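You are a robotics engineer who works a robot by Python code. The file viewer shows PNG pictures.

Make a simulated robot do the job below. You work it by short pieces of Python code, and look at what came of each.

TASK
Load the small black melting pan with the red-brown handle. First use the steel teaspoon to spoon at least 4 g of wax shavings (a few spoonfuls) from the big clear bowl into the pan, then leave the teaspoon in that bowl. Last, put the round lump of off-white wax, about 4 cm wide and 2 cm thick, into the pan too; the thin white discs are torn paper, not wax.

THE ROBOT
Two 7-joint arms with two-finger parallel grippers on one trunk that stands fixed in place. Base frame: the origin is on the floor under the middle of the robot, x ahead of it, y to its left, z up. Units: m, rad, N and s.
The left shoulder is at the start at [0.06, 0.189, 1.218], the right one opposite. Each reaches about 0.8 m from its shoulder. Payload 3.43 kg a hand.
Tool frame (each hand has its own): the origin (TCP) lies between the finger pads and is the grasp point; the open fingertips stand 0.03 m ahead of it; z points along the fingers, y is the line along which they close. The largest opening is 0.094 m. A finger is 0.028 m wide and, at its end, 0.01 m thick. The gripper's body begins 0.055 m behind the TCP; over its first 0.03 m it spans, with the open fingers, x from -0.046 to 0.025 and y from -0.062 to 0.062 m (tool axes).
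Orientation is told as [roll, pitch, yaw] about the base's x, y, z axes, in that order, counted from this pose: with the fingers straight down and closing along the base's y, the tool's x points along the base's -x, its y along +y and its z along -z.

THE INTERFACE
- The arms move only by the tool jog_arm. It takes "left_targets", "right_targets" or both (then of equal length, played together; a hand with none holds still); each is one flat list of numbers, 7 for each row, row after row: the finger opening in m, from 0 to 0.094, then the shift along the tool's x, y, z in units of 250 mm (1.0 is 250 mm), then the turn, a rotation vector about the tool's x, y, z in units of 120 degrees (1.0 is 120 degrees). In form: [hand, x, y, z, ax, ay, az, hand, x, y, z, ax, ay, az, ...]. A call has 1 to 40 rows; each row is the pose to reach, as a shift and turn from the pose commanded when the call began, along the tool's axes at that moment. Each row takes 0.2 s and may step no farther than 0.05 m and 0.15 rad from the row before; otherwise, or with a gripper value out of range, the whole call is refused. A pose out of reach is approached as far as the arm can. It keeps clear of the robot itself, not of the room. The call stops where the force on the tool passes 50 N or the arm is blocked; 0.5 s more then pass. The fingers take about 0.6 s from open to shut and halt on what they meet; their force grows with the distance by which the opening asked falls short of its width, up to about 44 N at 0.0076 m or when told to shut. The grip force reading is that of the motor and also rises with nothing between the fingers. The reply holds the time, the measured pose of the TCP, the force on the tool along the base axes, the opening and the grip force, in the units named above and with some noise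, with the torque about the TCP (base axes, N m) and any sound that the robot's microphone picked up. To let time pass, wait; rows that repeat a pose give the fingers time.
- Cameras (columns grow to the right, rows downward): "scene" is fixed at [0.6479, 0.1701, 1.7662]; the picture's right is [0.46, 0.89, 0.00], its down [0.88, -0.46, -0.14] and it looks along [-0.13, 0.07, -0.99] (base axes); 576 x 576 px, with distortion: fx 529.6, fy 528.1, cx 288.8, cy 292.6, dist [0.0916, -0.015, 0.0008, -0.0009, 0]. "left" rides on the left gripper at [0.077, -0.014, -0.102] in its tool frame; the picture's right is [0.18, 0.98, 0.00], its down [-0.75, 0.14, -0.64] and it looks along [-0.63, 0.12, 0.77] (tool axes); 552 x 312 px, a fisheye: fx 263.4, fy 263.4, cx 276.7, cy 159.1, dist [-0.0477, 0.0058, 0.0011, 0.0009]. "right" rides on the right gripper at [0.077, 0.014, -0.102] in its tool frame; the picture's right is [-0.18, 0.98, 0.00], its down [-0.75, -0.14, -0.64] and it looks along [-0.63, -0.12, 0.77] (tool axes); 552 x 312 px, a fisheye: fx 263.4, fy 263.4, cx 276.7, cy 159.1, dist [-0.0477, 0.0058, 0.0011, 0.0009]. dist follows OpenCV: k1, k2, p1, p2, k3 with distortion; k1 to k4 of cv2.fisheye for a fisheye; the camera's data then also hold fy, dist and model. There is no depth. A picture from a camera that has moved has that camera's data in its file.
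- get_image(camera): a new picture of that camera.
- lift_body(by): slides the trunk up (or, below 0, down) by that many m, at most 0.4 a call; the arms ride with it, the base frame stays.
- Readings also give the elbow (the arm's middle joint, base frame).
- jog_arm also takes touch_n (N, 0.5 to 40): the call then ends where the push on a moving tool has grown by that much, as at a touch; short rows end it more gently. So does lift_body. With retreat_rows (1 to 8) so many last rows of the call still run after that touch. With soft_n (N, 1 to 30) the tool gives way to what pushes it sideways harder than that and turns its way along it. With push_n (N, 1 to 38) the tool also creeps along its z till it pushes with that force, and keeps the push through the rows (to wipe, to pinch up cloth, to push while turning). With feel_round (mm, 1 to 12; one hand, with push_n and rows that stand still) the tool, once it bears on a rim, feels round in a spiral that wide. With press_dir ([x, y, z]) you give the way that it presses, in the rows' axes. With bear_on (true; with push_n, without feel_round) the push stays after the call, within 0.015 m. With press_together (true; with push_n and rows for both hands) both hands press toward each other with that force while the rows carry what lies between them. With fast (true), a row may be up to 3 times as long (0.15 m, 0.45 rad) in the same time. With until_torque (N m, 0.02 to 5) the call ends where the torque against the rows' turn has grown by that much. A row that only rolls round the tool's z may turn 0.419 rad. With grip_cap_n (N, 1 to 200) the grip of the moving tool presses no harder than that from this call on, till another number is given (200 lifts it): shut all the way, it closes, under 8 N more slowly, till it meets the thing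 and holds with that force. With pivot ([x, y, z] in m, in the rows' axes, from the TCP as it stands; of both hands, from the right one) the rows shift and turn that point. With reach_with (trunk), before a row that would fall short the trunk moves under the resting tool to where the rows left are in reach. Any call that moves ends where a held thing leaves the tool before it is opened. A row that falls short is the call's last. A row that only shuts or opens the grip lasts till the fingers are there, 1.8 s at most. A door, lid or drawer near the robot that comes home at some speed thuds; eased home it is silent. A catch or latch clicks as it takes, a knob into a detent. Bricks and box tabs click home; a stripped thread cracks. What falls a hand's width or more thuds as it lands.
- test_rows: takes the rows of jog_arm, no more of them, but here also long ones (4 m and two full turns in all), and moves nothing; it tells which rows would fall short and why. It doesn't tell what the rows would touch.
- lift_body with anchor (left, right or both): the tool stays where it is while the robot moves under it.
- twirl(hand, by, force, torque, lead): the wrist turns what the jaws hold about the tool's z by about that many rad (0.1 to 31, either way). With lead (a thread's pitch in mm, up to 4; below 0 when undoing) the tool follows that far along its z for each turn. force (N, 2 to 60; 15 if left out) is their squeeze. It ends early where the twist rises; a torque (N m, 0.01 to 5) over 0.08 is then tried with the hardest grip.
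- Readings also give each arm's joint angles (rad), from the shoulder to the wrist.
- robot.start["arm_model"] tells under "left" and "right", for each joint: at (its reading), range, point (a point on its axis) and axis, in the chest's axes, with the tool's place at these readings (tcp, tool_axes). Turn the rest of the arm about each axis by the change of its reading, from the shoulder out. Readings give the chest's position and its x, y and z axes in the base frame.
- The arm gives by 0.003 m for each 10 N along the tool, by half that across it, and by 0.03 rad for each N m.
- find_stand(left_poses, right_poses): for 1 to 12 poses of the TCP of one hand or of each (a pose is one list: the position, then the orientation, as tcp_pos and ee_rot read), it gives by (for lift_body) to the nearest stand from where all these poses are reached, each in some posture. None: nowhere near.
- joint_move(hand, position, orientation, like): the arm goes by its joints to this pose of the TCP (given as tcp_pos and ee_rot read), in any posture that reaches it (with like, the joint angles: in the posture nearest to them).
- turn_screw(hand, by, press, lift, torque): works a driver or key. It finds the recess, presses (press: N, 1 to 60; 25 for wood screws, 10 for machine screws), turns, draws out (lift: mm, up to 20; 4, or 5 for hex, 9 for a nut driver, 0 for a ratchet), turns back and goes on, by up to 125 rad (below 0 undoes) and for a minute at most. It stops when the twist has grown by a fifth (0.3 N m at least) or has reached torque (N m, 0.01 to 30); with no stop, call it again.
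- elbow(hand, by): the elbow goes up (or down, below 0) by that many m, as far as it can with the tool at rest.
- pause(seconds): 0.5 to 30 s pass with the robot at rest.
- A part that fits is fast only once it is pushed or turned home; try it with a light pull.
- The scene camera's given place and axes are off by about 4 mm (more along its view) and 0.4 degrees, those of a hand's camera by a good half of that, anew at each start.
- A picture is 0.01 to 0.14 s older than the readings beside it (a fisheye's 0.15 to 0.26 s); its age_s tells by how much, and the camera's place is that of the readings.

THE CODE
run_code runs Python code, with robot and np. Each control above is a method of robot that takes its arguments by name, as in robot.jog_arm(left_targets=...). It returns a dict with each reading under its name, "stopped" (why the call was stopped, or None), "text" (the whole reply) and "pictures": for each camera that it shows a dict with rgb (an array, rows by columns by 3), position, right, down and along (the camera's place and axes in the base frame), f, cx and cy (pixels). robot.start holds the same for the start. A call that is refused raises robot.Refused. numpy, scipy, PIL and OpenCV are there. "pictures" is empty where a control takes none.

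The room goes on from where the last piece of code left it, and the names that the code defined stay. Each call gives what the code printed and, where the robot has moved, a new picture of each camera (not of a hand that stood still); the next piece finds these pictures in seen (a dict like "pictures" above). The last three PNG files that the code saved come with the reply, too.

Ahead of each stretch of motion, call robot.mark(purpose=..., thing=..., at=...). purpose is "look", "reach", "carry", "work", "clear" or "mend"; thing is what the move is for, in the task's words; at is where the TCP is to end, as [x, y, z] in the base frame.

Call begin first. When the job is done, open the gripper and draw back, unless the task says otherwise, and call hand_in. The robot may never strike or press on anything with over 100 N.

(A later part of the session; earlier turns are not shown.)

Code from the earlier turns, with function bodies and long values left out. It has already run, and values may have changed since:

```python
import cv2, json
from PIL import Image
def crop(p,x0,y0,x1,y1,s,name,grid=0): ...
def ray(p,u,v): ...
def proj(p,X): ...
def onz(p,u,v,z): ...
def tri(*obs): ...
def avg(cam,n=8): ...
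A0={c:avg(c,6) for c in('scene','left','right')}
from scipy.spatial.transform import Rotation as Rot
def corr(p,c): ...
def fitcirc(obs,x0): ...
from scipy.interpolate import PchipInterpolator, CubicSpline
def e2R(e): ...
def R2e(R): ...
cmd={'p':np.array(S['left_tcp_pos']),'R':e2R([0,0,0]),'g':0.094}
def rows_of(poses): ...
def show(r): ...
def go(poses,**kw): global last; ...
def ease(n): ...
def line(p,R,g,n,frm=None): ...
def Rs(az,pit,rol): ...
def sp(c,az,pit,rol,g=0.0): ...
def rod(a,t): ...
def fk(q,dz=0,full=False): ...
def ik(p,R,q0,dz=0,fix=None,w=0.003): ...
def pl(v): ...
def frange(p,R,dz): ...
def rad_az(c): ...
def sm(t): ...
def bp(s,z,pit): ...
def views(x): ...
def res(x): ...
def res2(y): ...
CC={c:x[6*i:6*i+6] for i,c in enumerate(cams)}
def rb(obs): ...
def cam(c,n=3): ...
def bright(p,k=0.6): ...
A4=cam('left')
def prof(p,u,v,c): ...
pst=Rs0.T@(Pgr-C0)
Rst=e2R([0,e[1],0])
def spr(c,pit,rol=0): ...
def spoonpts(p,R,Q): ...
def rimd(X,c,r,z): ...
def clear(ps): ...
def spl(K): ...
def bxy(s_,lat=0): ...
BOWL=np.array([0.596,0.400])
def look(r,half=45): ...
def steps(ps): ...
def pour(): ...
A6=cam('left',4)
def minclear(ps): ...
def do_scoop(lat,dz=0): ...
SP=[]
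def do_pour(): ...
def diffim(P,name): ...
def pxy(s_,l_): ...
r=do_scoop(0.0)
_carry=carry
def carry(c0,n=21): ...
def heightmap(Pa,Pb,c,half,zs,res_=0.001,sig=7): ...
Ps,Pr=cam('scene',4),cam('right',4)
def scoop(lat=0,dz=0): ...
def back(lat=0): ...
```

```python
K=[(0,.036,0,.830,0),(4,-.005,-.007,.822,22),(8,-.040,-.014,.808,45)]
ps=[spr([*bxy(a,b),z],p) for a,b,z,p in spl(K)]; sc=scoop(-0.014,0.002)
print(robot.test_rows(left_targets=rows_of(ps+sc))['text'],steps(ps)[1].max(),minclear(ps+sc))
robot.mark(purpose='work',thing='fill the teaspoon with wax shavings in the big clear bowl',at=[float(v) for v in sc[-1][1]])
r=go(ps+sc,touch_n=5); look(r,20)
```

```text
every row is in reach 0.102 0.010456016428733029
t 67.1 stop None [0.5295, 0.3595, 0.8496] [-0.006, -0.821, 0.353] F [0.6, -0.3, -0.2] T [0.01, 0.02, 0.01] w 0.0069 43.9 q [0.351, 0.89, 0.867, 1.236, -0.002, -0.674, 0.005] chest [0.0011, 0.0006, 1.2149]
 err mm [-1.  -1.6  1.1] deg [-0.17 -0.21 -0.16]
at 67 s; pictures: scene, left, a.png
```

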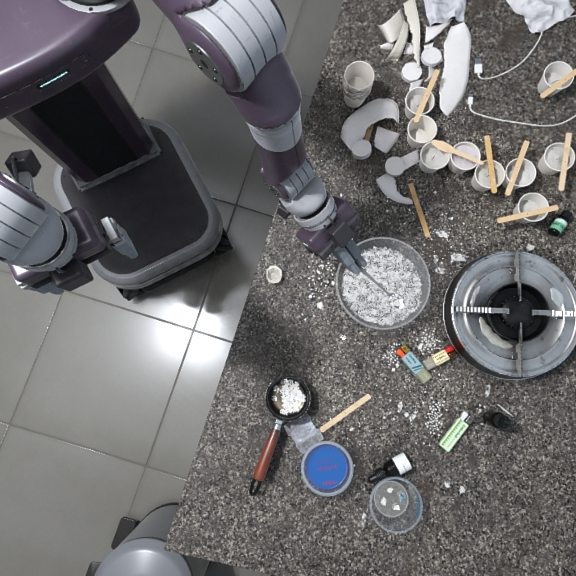

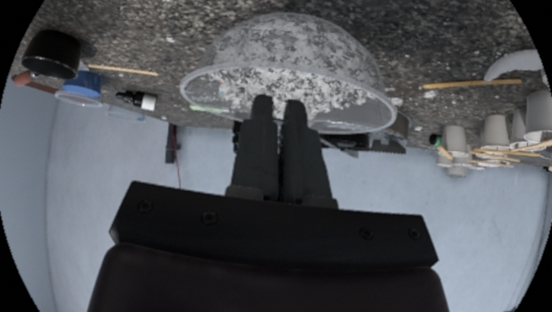

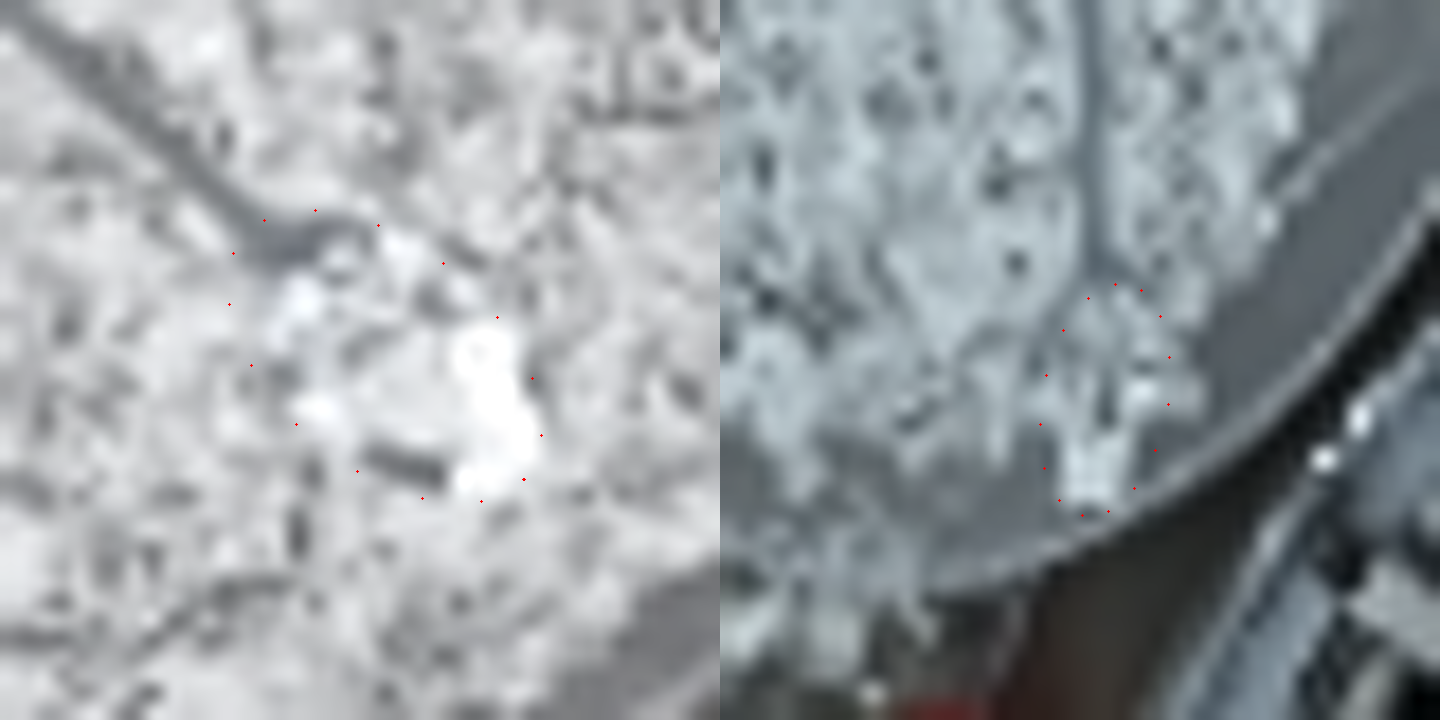

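```python
LO=-0.007
r=do_pour(); diffim(cam('scene',4),'d.png')
```

```text
every row is in reach 0.019300135210783116
t 74.5 stop None [0.6018, 0.1609, 0.8502] [-1.104, 0.328, 0.819] F [0.6, 0.6, 0.1] T [-0.04, 0.0, -0.02] w 0.0069 43.5 q [0.269, 1.494, 0.171, 1.108, -1.374, -1.023, 2.334] chest [0.0025, 0.0018, 1.216]
 err mm [-0.4  0.   2.2] deg [-0.18  0.1   0.12]
at 75 s; pictures: scene, left, c.png, d.png
```

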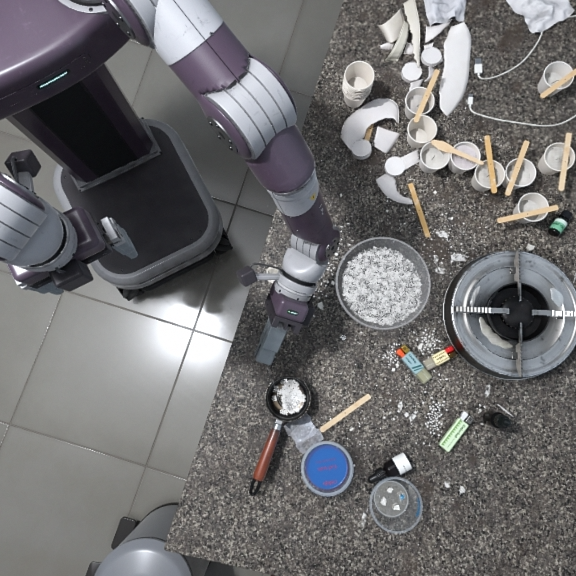

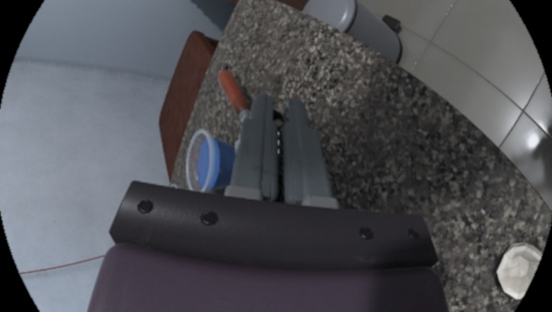

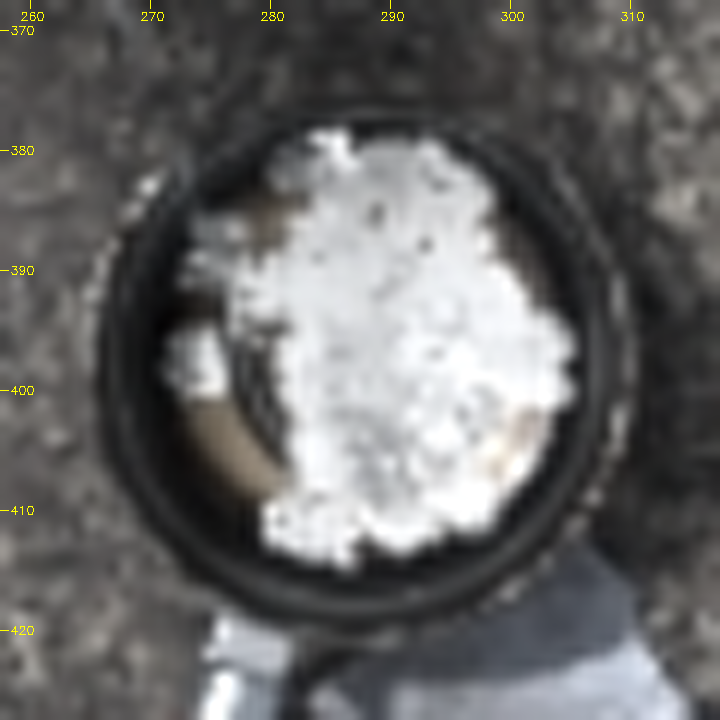

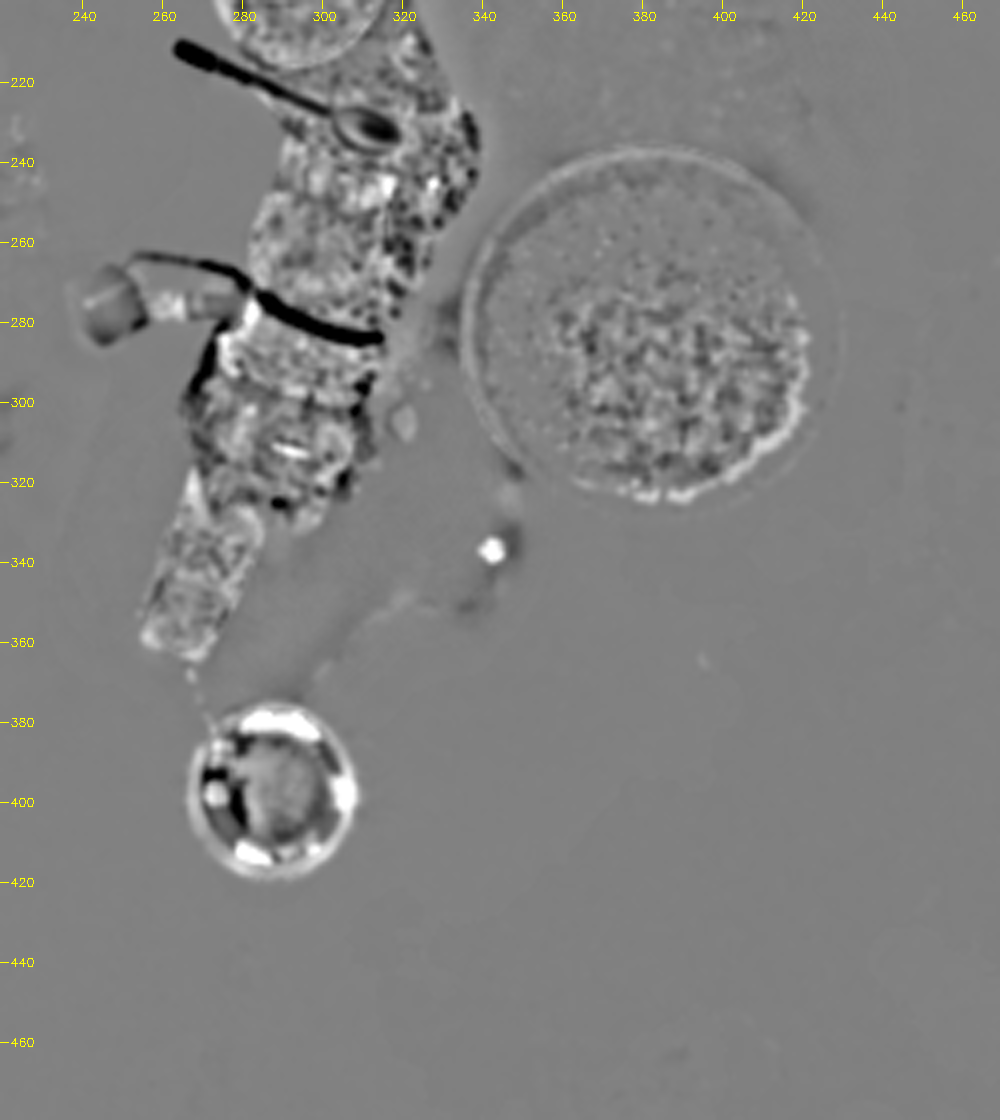

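```python
r=do_scoop(0.014,0.002); look(r,20)
```

```text
every row is in reach 0.137 0.010456016428733056
t 83.1 stop None [0.5215, 0.3802, 0.8499] [-0.007, -0.818, 0.404] F [-0.4, 0.5, -0.7] T [0.0, 0.0, -0.01] w 0.0069 43.8 q [0.396, 0.883, 0.873, 1.236, -0.002, -0.67, 0.007] chest [0.0018, 0.0024, 1.2161]
 err mm [-0.  -3.5  1.4] deg [-0.27 -0.07 -0.06]
at 83 s; pictures: scene, left, b.png, a.png
```

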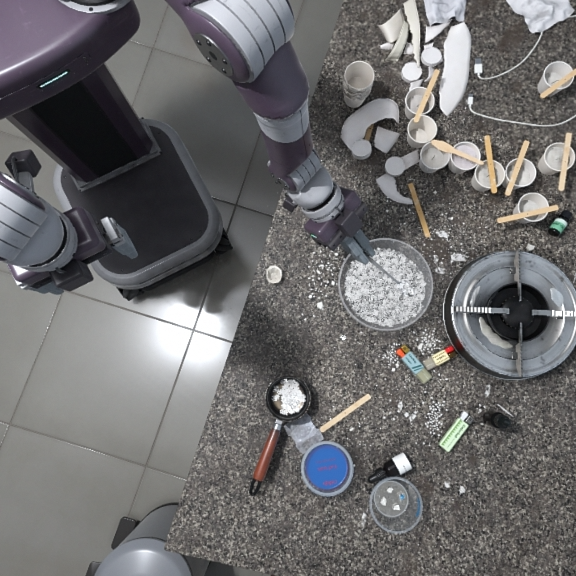

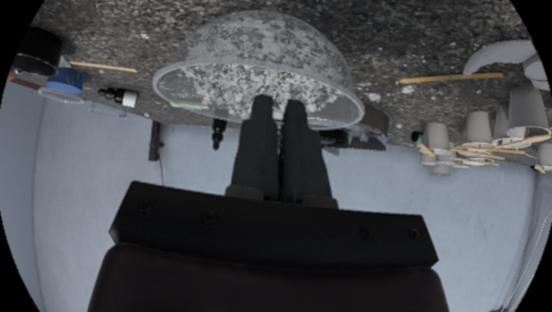

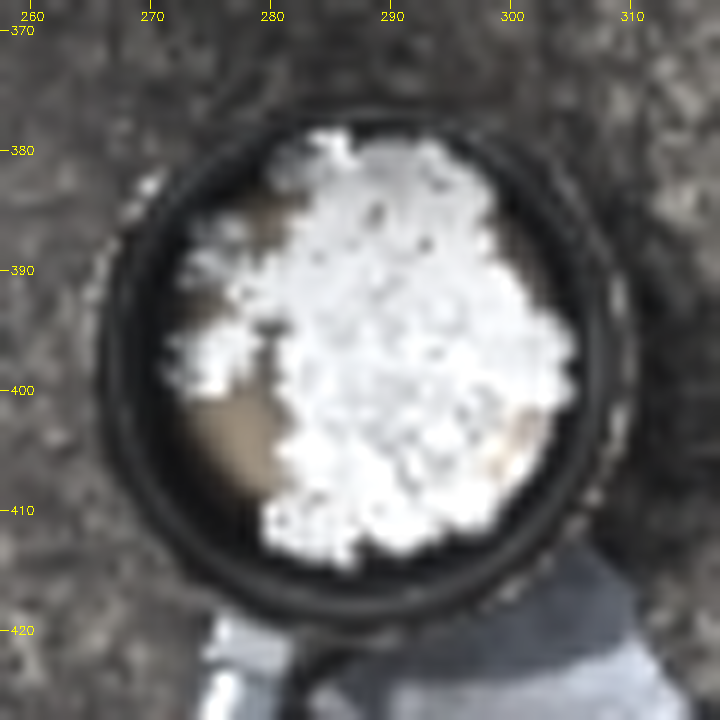

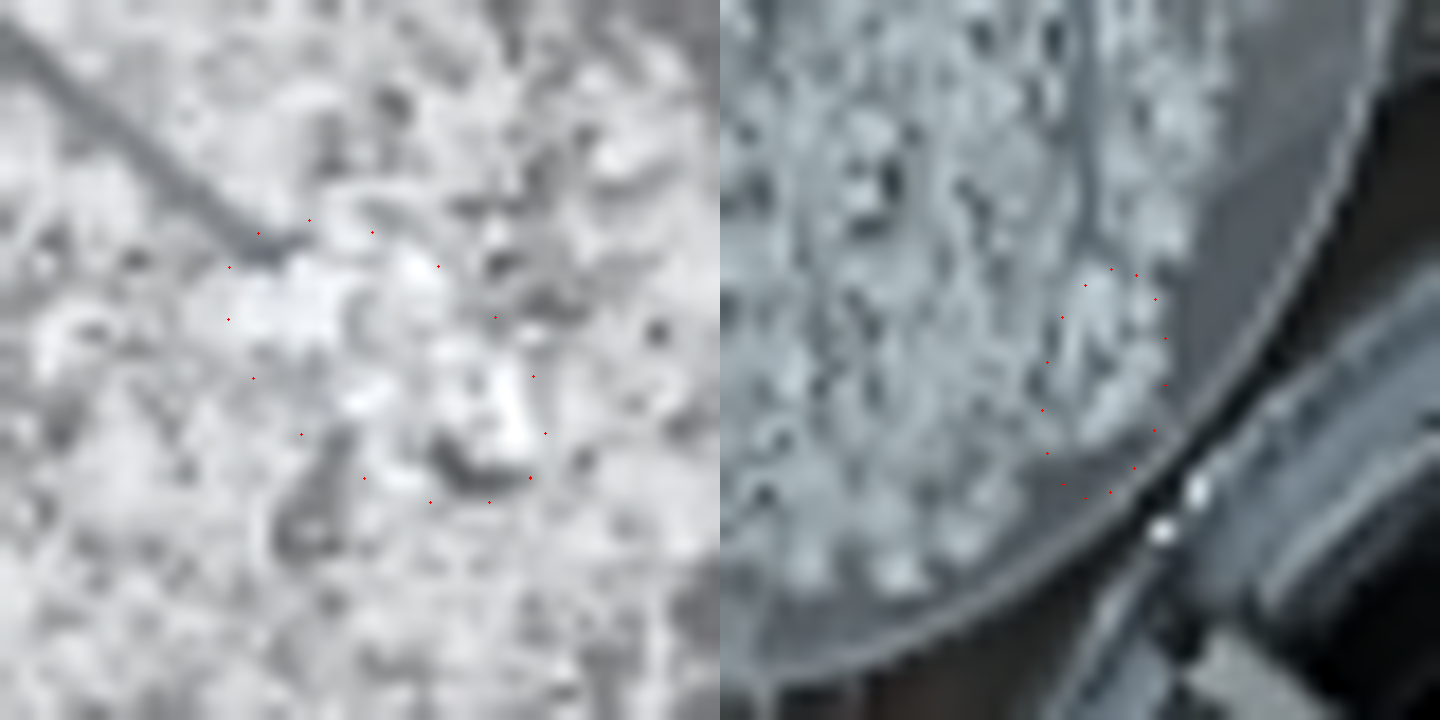

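```python
from scipy.ndimage import map_coordinates
from scipy.optimize import minimize
def findbowl(P):
    g=cv2.GaussianBlur(P['rgb'].astype(np.float32).mean(2),(0,0),0.6); a=np.linspace(-2.2,2.9,160); best=None
    def sc(c):
        v=[]
        for rr in(0.0848,0.0885):
            uv=proj(P,np.stack([c[0]+rr*np.cos(a),c[1]+rr*np.sin(a),0*a+0.8083],1)); v.append(np.median(map_coordinates(g,[uv[:,1],uv[:,0]],order=1)))
        return v[0]-v[1]
    C=[(sc(BOWL+[i,j]),i,j) for i in np.arange(-.006,.016,.0005) for j in np.arange(-.008,.014,.0005)]
    b=max(C); return BOWL+b[1:],b[0]
print(findbowl(corr(A0['scene'],CC['scene'])),findbowl(SP[-1]))
A7=cam('left',4)
i1=crop(bright(A4),255,85,305,150,10,'b.png',10); i2=crop(bright(A7),255,85,305,150,10,'b.png',10); i3=crop(bright(A6),255,85,305,150,10,'b.png',10)
Image.fromarray(np.hstack([i1,i3,i2])).save('b.png')
crop(SP[-1],325,225,455,345,8,'c.png',10)
crop(cam('right',6),430,70,510,150,12,'a.png',10)
```

```text
(array([0.596 , 0.3995]), np.float32(53.09778)) (array([0.5995, 0.403 ]), np.float32(55.967896))
at 83 s; pictures: b.png, c.png, a.png
```

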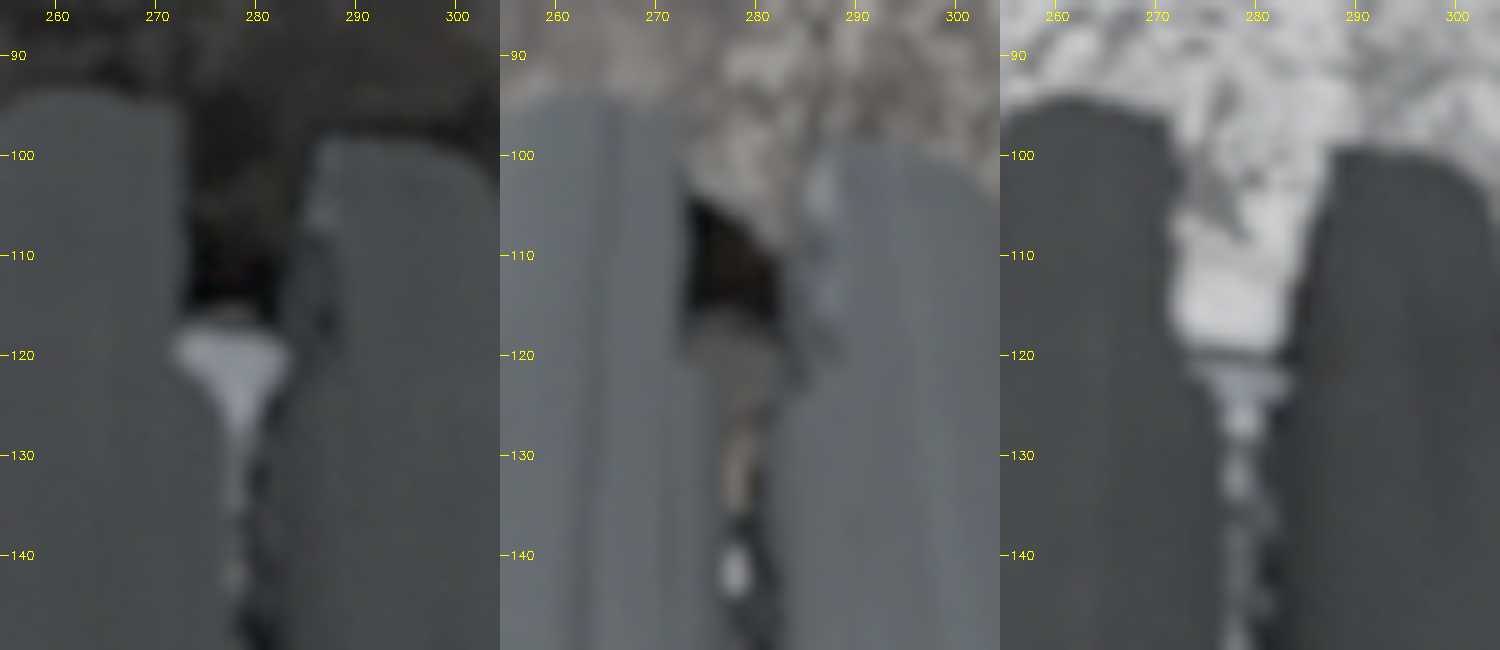

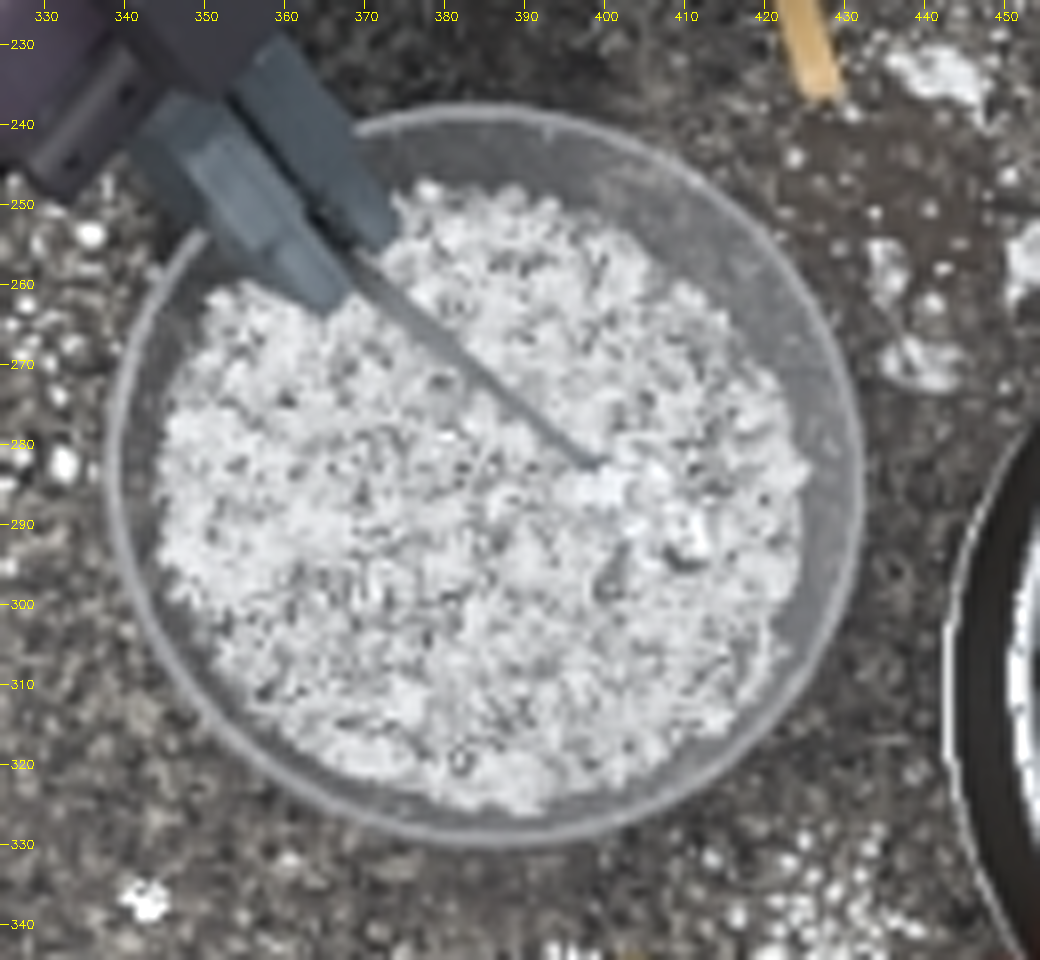

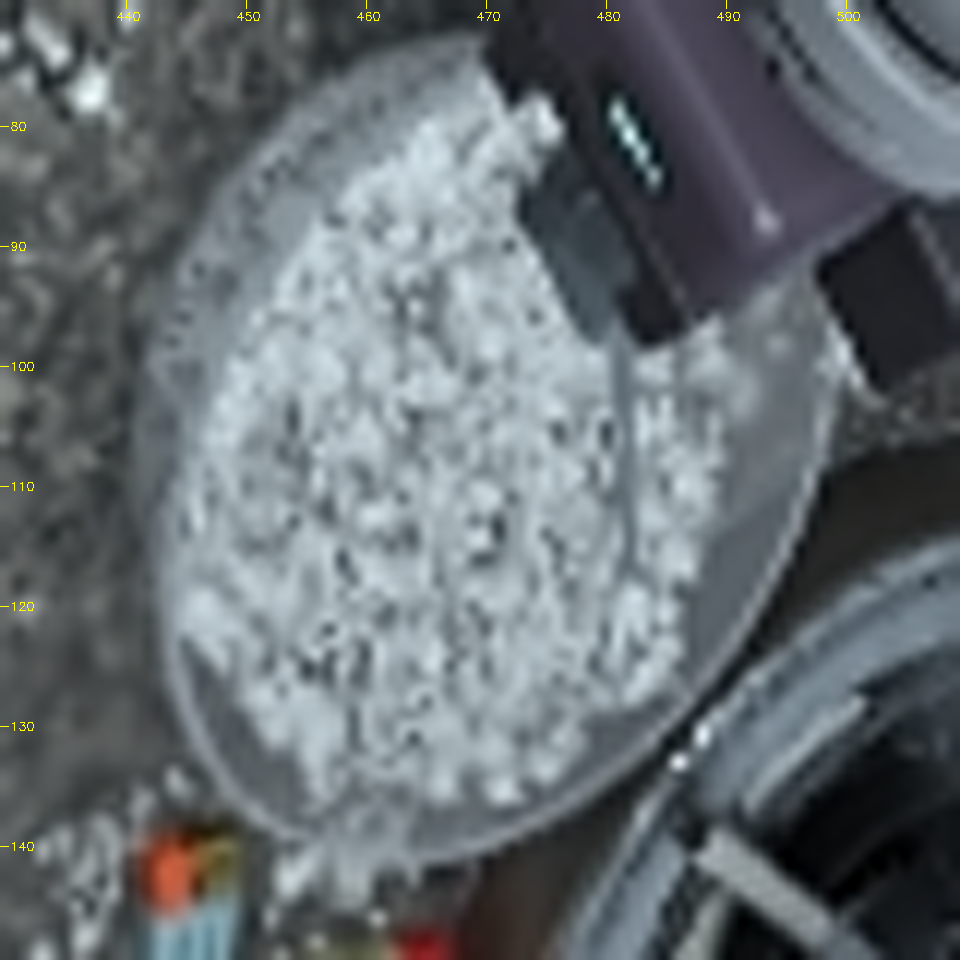

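```python
BOWL=np.array([0.5995,0.4035]); azb=rad_az(BOWL)
def reseat(deg):
    global Rst,pst
    Q=Rot.from_euler('y',deg,degrees=True).as_matrix(); gp=np.array([-0.092,0,0])
    Rst=Q.T@Rst; pst=Q.T@(pst-gp)+gp
reseat(2.5)
def carry(c0,n=21):
    e=pxy(-0.002,-0.004); out=[]
    p0_=np.rad2deg(-np.arcsin((cmd['R']@Rst.T)[2,0]))
    Z=PchipInterpolator([0,0.2,0.45,0.75,1],[c0[2],0.839,0.838,0.816,0.802])
    for t in np.arange(1,n+1)/n:
        out.append(spr([*(c0[:2]+(e-c0[:2])*sm(t)),float(Z(t))],1+(p0_-1)*(1-sm(t/0.15))))
    return out
r=do_pour(); diffim(cam('scene',4),'d.png'); look(r,30)
```

```text
every row is in reach 0.017669502942282138
t 90.5 stop None [0.6006, 0.1581, 0.848] [-1.091, 0.308, 0.859] F [0.1, -0.5, 0.0] T [0.0, 0.03, 0.0] w 0.0069 44.1 q [0.253, 1.442, 0.237, 1.127, -1.299, -0.997, 2.276] chest [0.0023, 0.0021, 1.2161]
 err mm [-0.9 -1.9 -0.4] deg [-0.17  0.1   0.06]
at 91 s; pictures: scene, left, c.png, d.png, a.png
```

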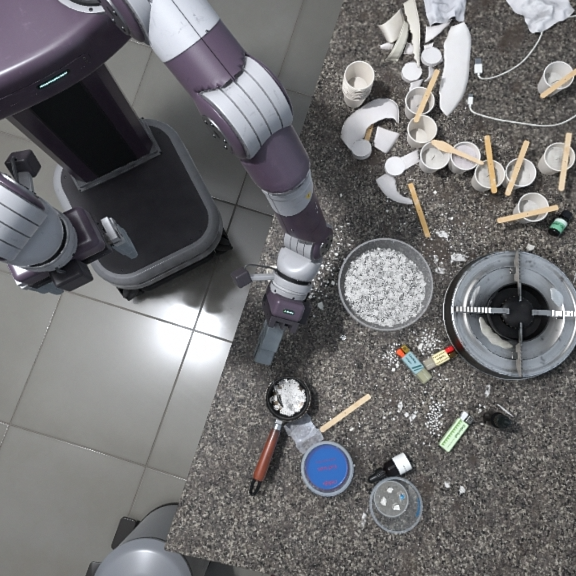

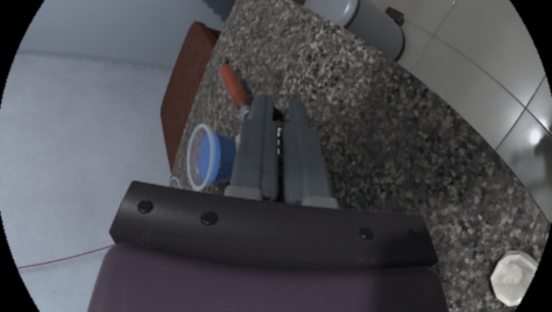

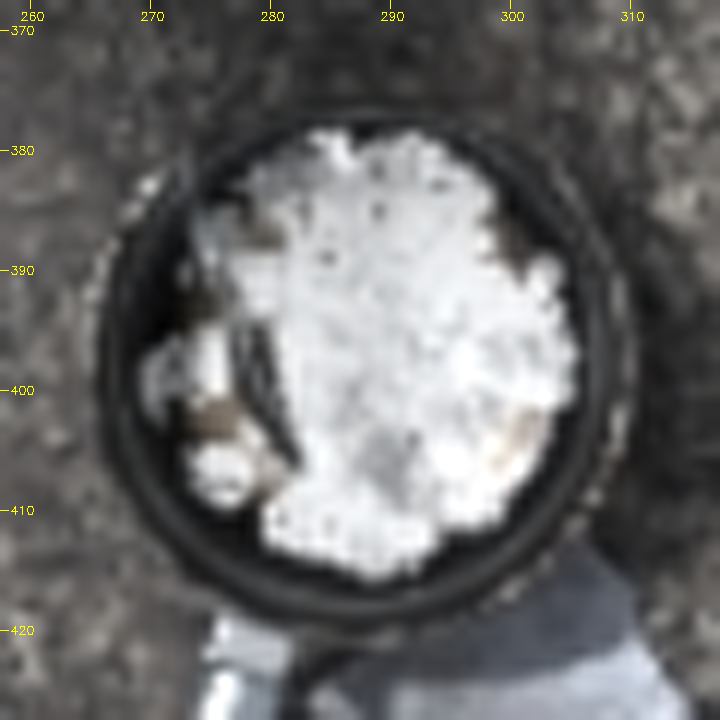

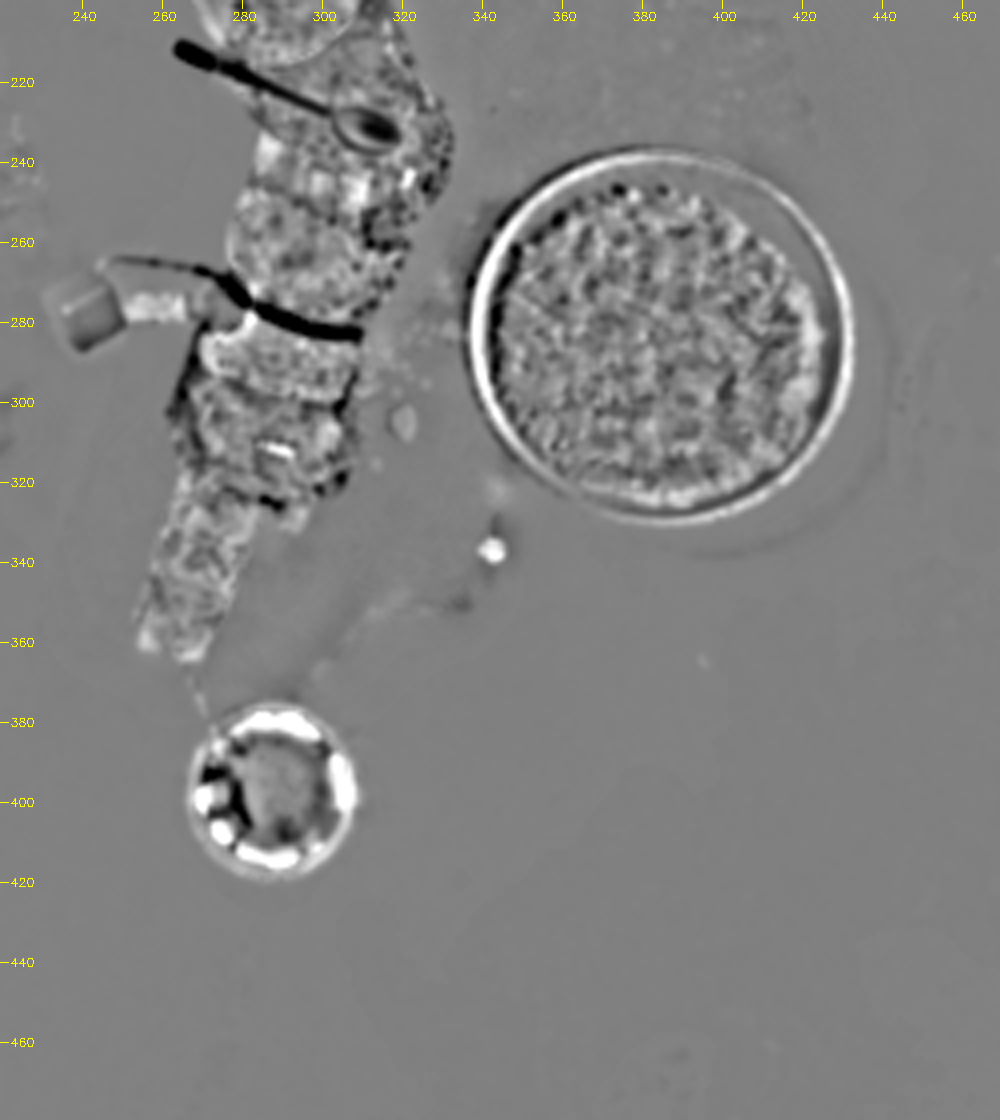

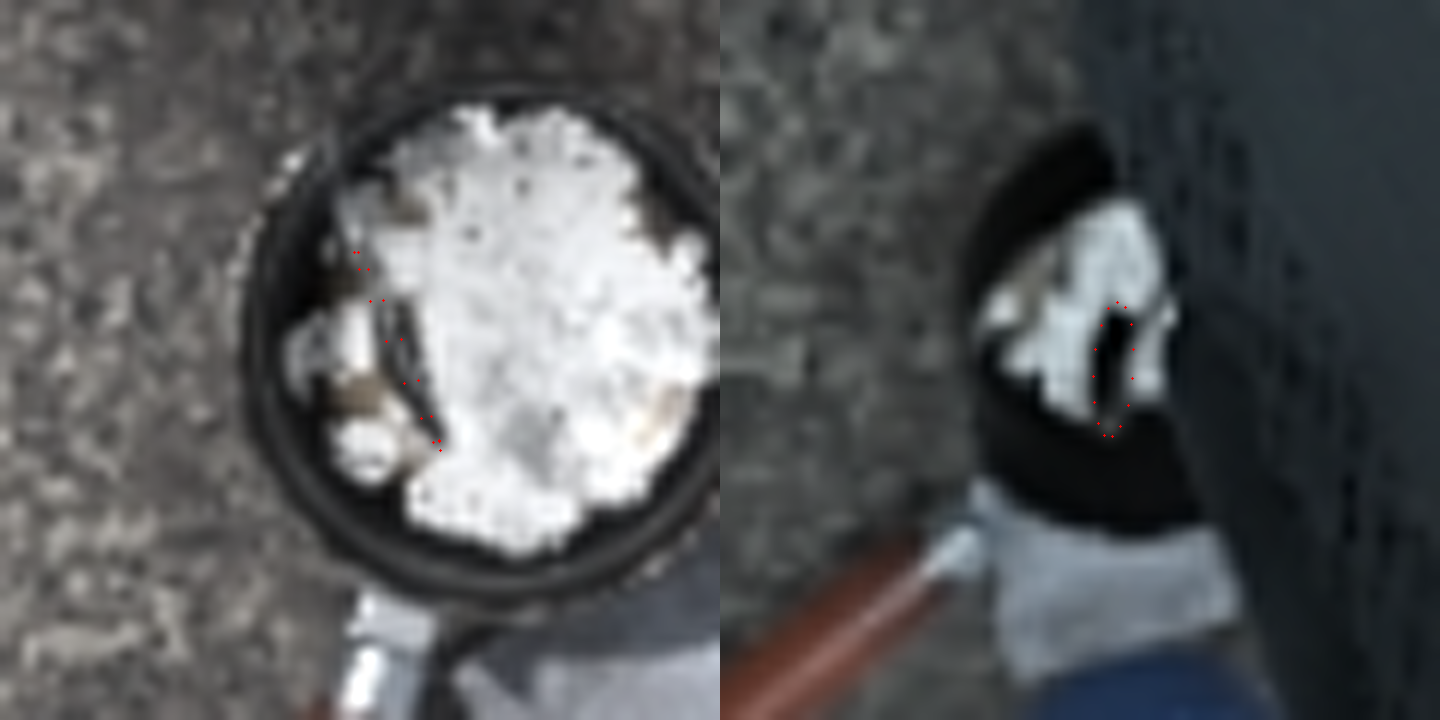

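```python
def scoop(lat=0,dz=0):
    K=[(0,-.040,.808,45),(3,-.022,.783,44),(6,-.001,.770+dz,40),(10,.027,.767+dz,31),(14,.039,.780,19),(17,.041,.801,9),(20,.037,.830,1)]
    return [spr([*bxy(a,lat),z],p) for a,z,p in spl(K)]
r=do_scoop(-0.003,0.0); look(r,20); print(findbowl(SP[-1]))
```

```text
every row is in reach 0.137 0.010944417122646355
t 99.0 stop None [0.529, 0.3718, 0.852] [-0.001, -0.843, 0.371] F [0.0, 0.7, -0.2] T [0.02, 0.04, 0.04] w 0.0069 43.7 q [0.372, 0.976, 0.717, 1.346, 0.0, -0.74, 0.0] chest [0.0029, 0.0015, 1.2192]
 err mm [-0.3 -1.   2.5] deg [-0.07  0.08 -0.21]
(array([0.602, 0.404]), np.float32(58.16478))
at 99 s; pictures: scene, left, b.png, a.png
```

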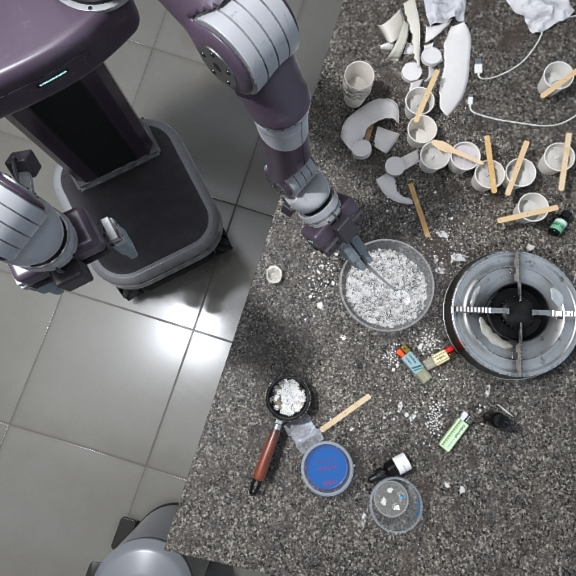

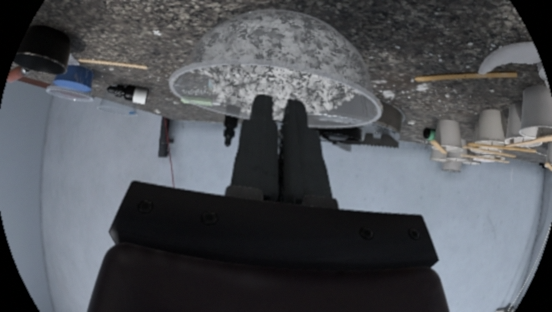

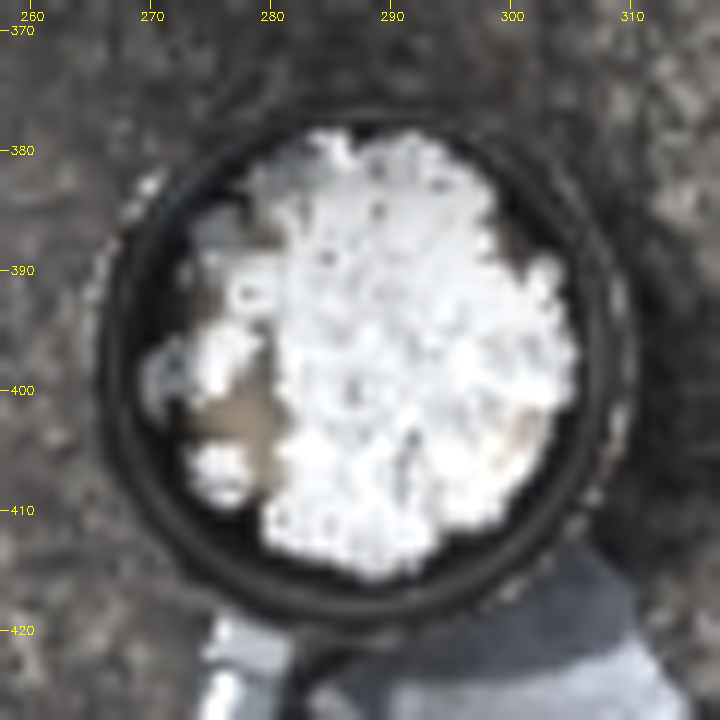

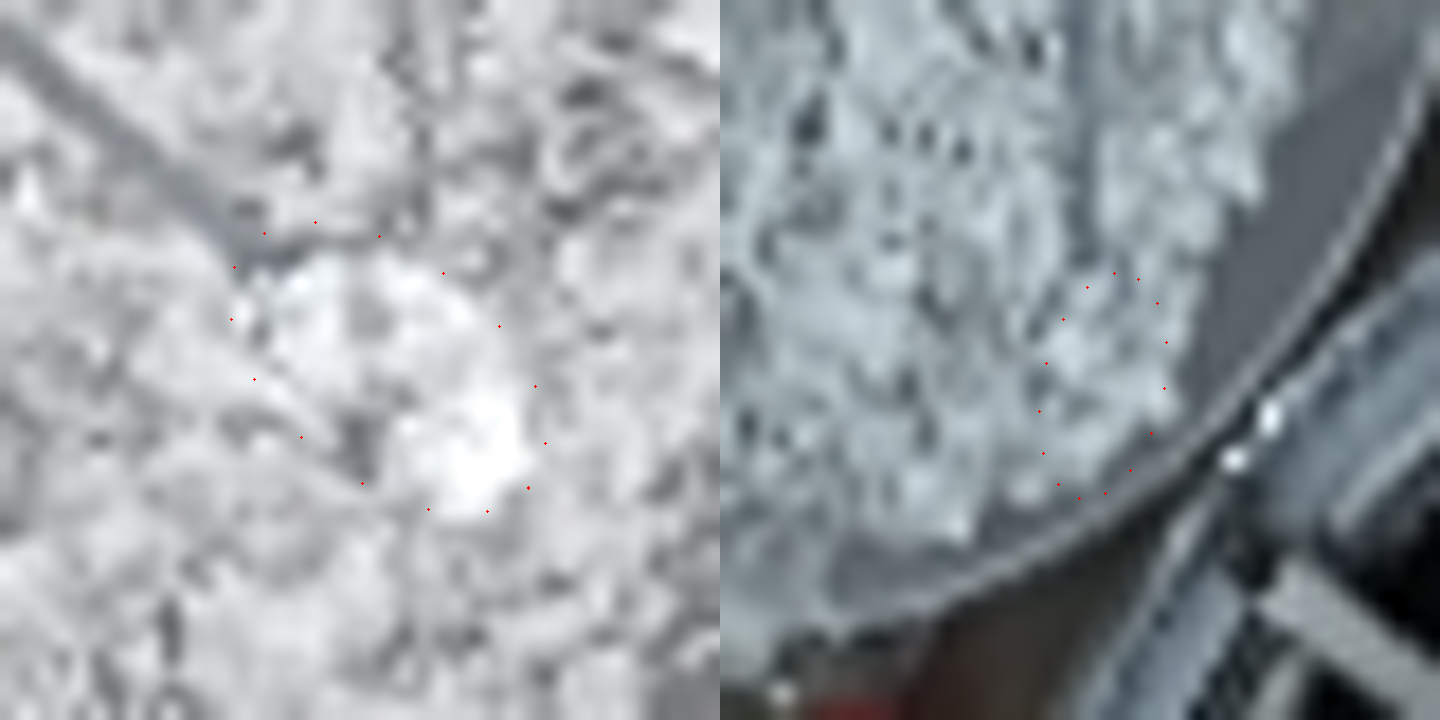

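```python
BOWL=np.array([0.602,0.4045]); azb=rad_az(BOWL)
A8=cam('left',4)
Image.fromarray(np.hstack([crop(bright(a),255,85,305,150,10,'b.png',10) for a in(A4,A7,A8)])).save('b.png')
reseat(1.0)
r=do_pour(); diffim(cam('scene',4),'d.png'); look(r,30)
Image.open('b.png').save('e.png')
```

```text
every row is in reach 0.019221664061572996
t 106.4 stop None [0.6006, 0.1576, 0.8498] [-1.084, 0.298, 0.876] F [-0.5, 0.2, 0.0] T [0.05, 0.0, 0.01] w 0.0069 44.4 q [0.248, 1.457, 0.194, 1.173, -1.267, -0.986, 2.243] chest [0.0033, 0.0015, 1.2192]
 err mm [-0.6 -2.   1.3] deg [-0.01  0.12  0.07]
at 107 s; pictures: scene, left, d.png, a.png, e.png
```

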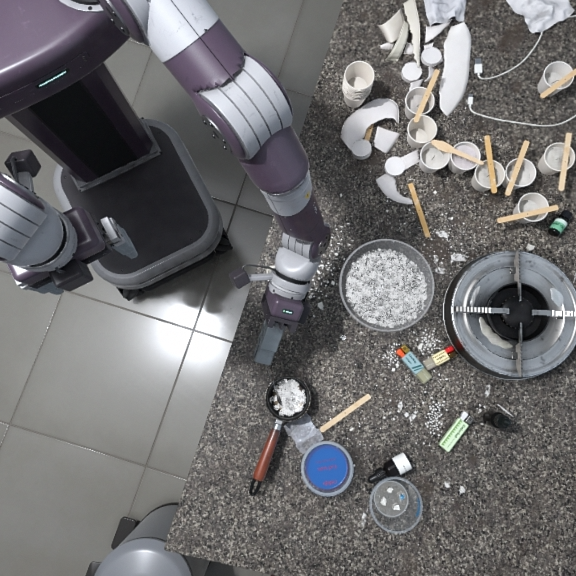

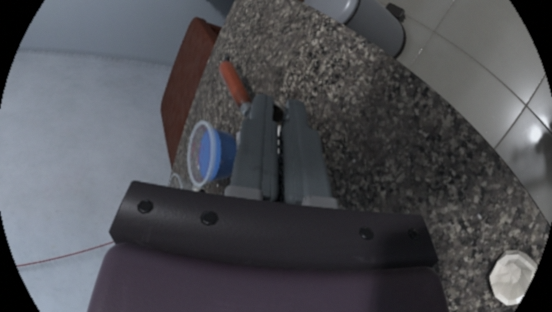

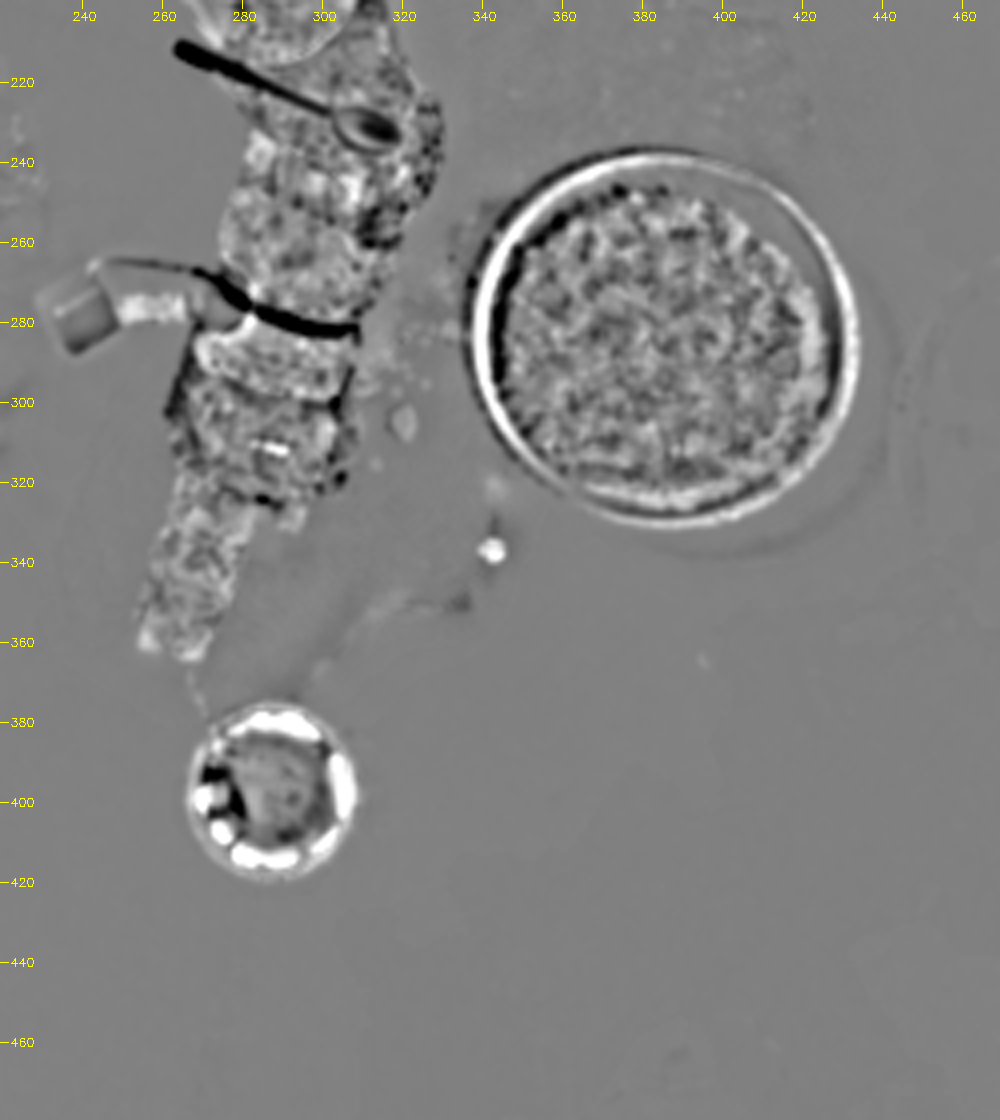

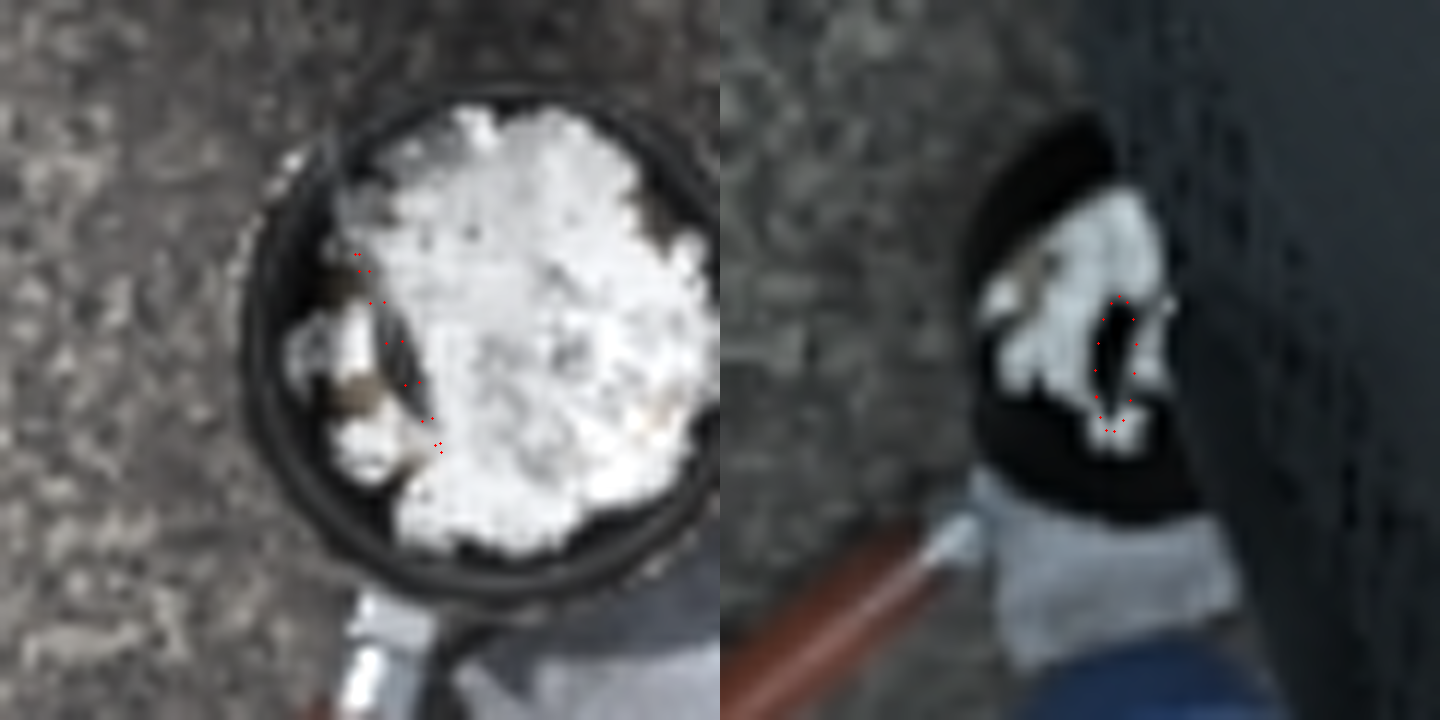

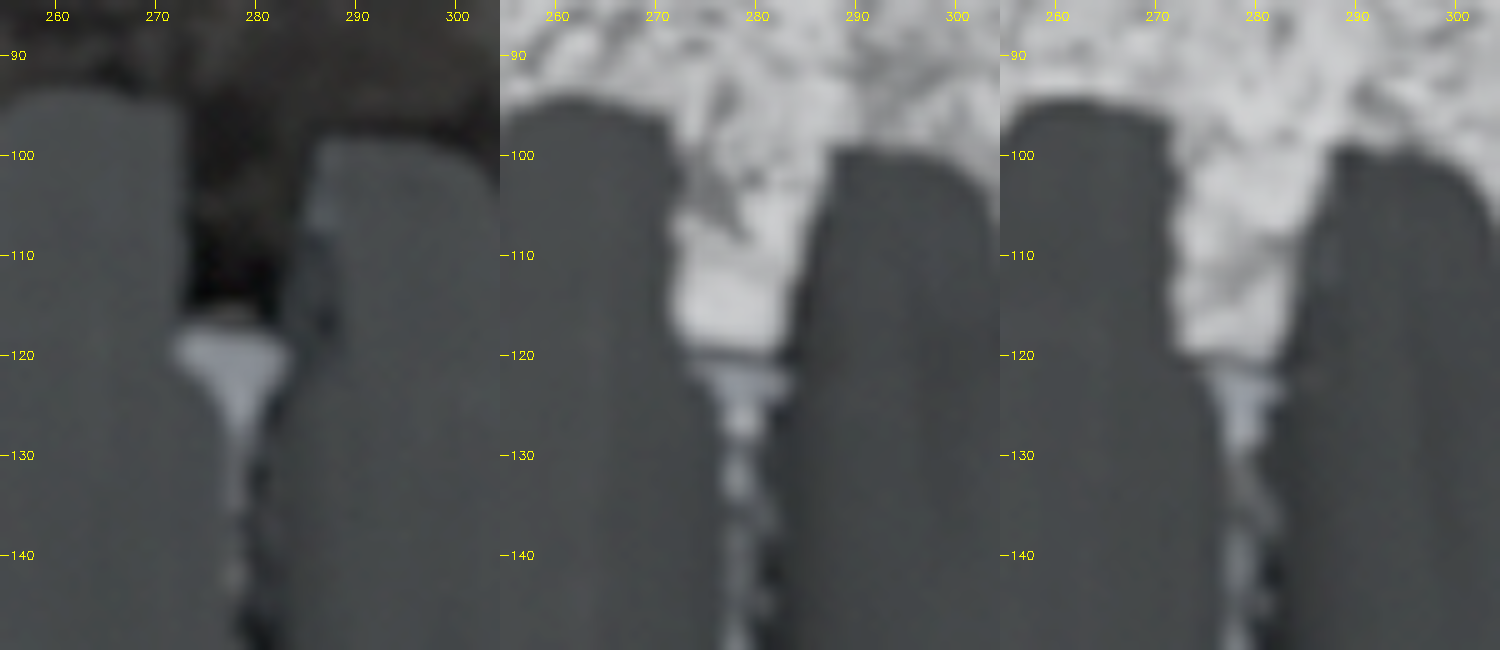

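```python
def scoop(lat=0,dz=0):
    K=[(0,-.028,.808,40),(3,-.010,.786+dz,40),(6,.009,.774+dz,36),(9,.027,.772+dz,29),(13,.041,.784+dz,17),(16,.043,.804,8),(19,.038,.830,1)]
    return [spr([*bxy(a,lat),z],p) for a,z,p in spl(K)]
def back(lat=0):
    a=spoonpts(cmd['p'],cmd['R'],np.zeros((1,3)))[0][:2]; h=bxy(-.028,lat)
    K=[(0,0,.787,32,-86),(3,0.02,.808,27,-65),(7,0.25,.835,17,-36),(10,0.53,.842,11,-14),(13,0.78,.843,10,0),(16,0.95,.829,25,0),(19,1,.808,40,0)]
    return [spr([*(a+(h-a)*t),z],p,ro) for t,z,p,ro in spl(K)]
H,Cf=heightmap(cam('scene',4),cam('right',4),BOWL,0.08,np.arange(0.76,0.805,0.001))
r=do_scoop(-0.015,-0.001); look(r,20); print(findbowl(SP[-1]))
```

```text
every row is in reach 0.137 0.009134229623259786
t 114.6 stop None [0.5343, 0.3621, 0.8493] [-0.002, -0.862, 0.355] F [0.0, 0.3, 0.2] T [0.05, 0.03, 0.0] w 0.0069 44.6 q [0.347, 0.979, 0.745, 1.306, 0.007, -0.754, 0.0] chest [0.003, 0.0014, 1.2191]
 err mm [-1.9 -2.1  0.1] deg [-0.08 -0.01  0.01]
(array([0.6045, 0.405 ]), np.float32(57.61801))
at 115 s; pictures: scene, left, b.png, a.png
```

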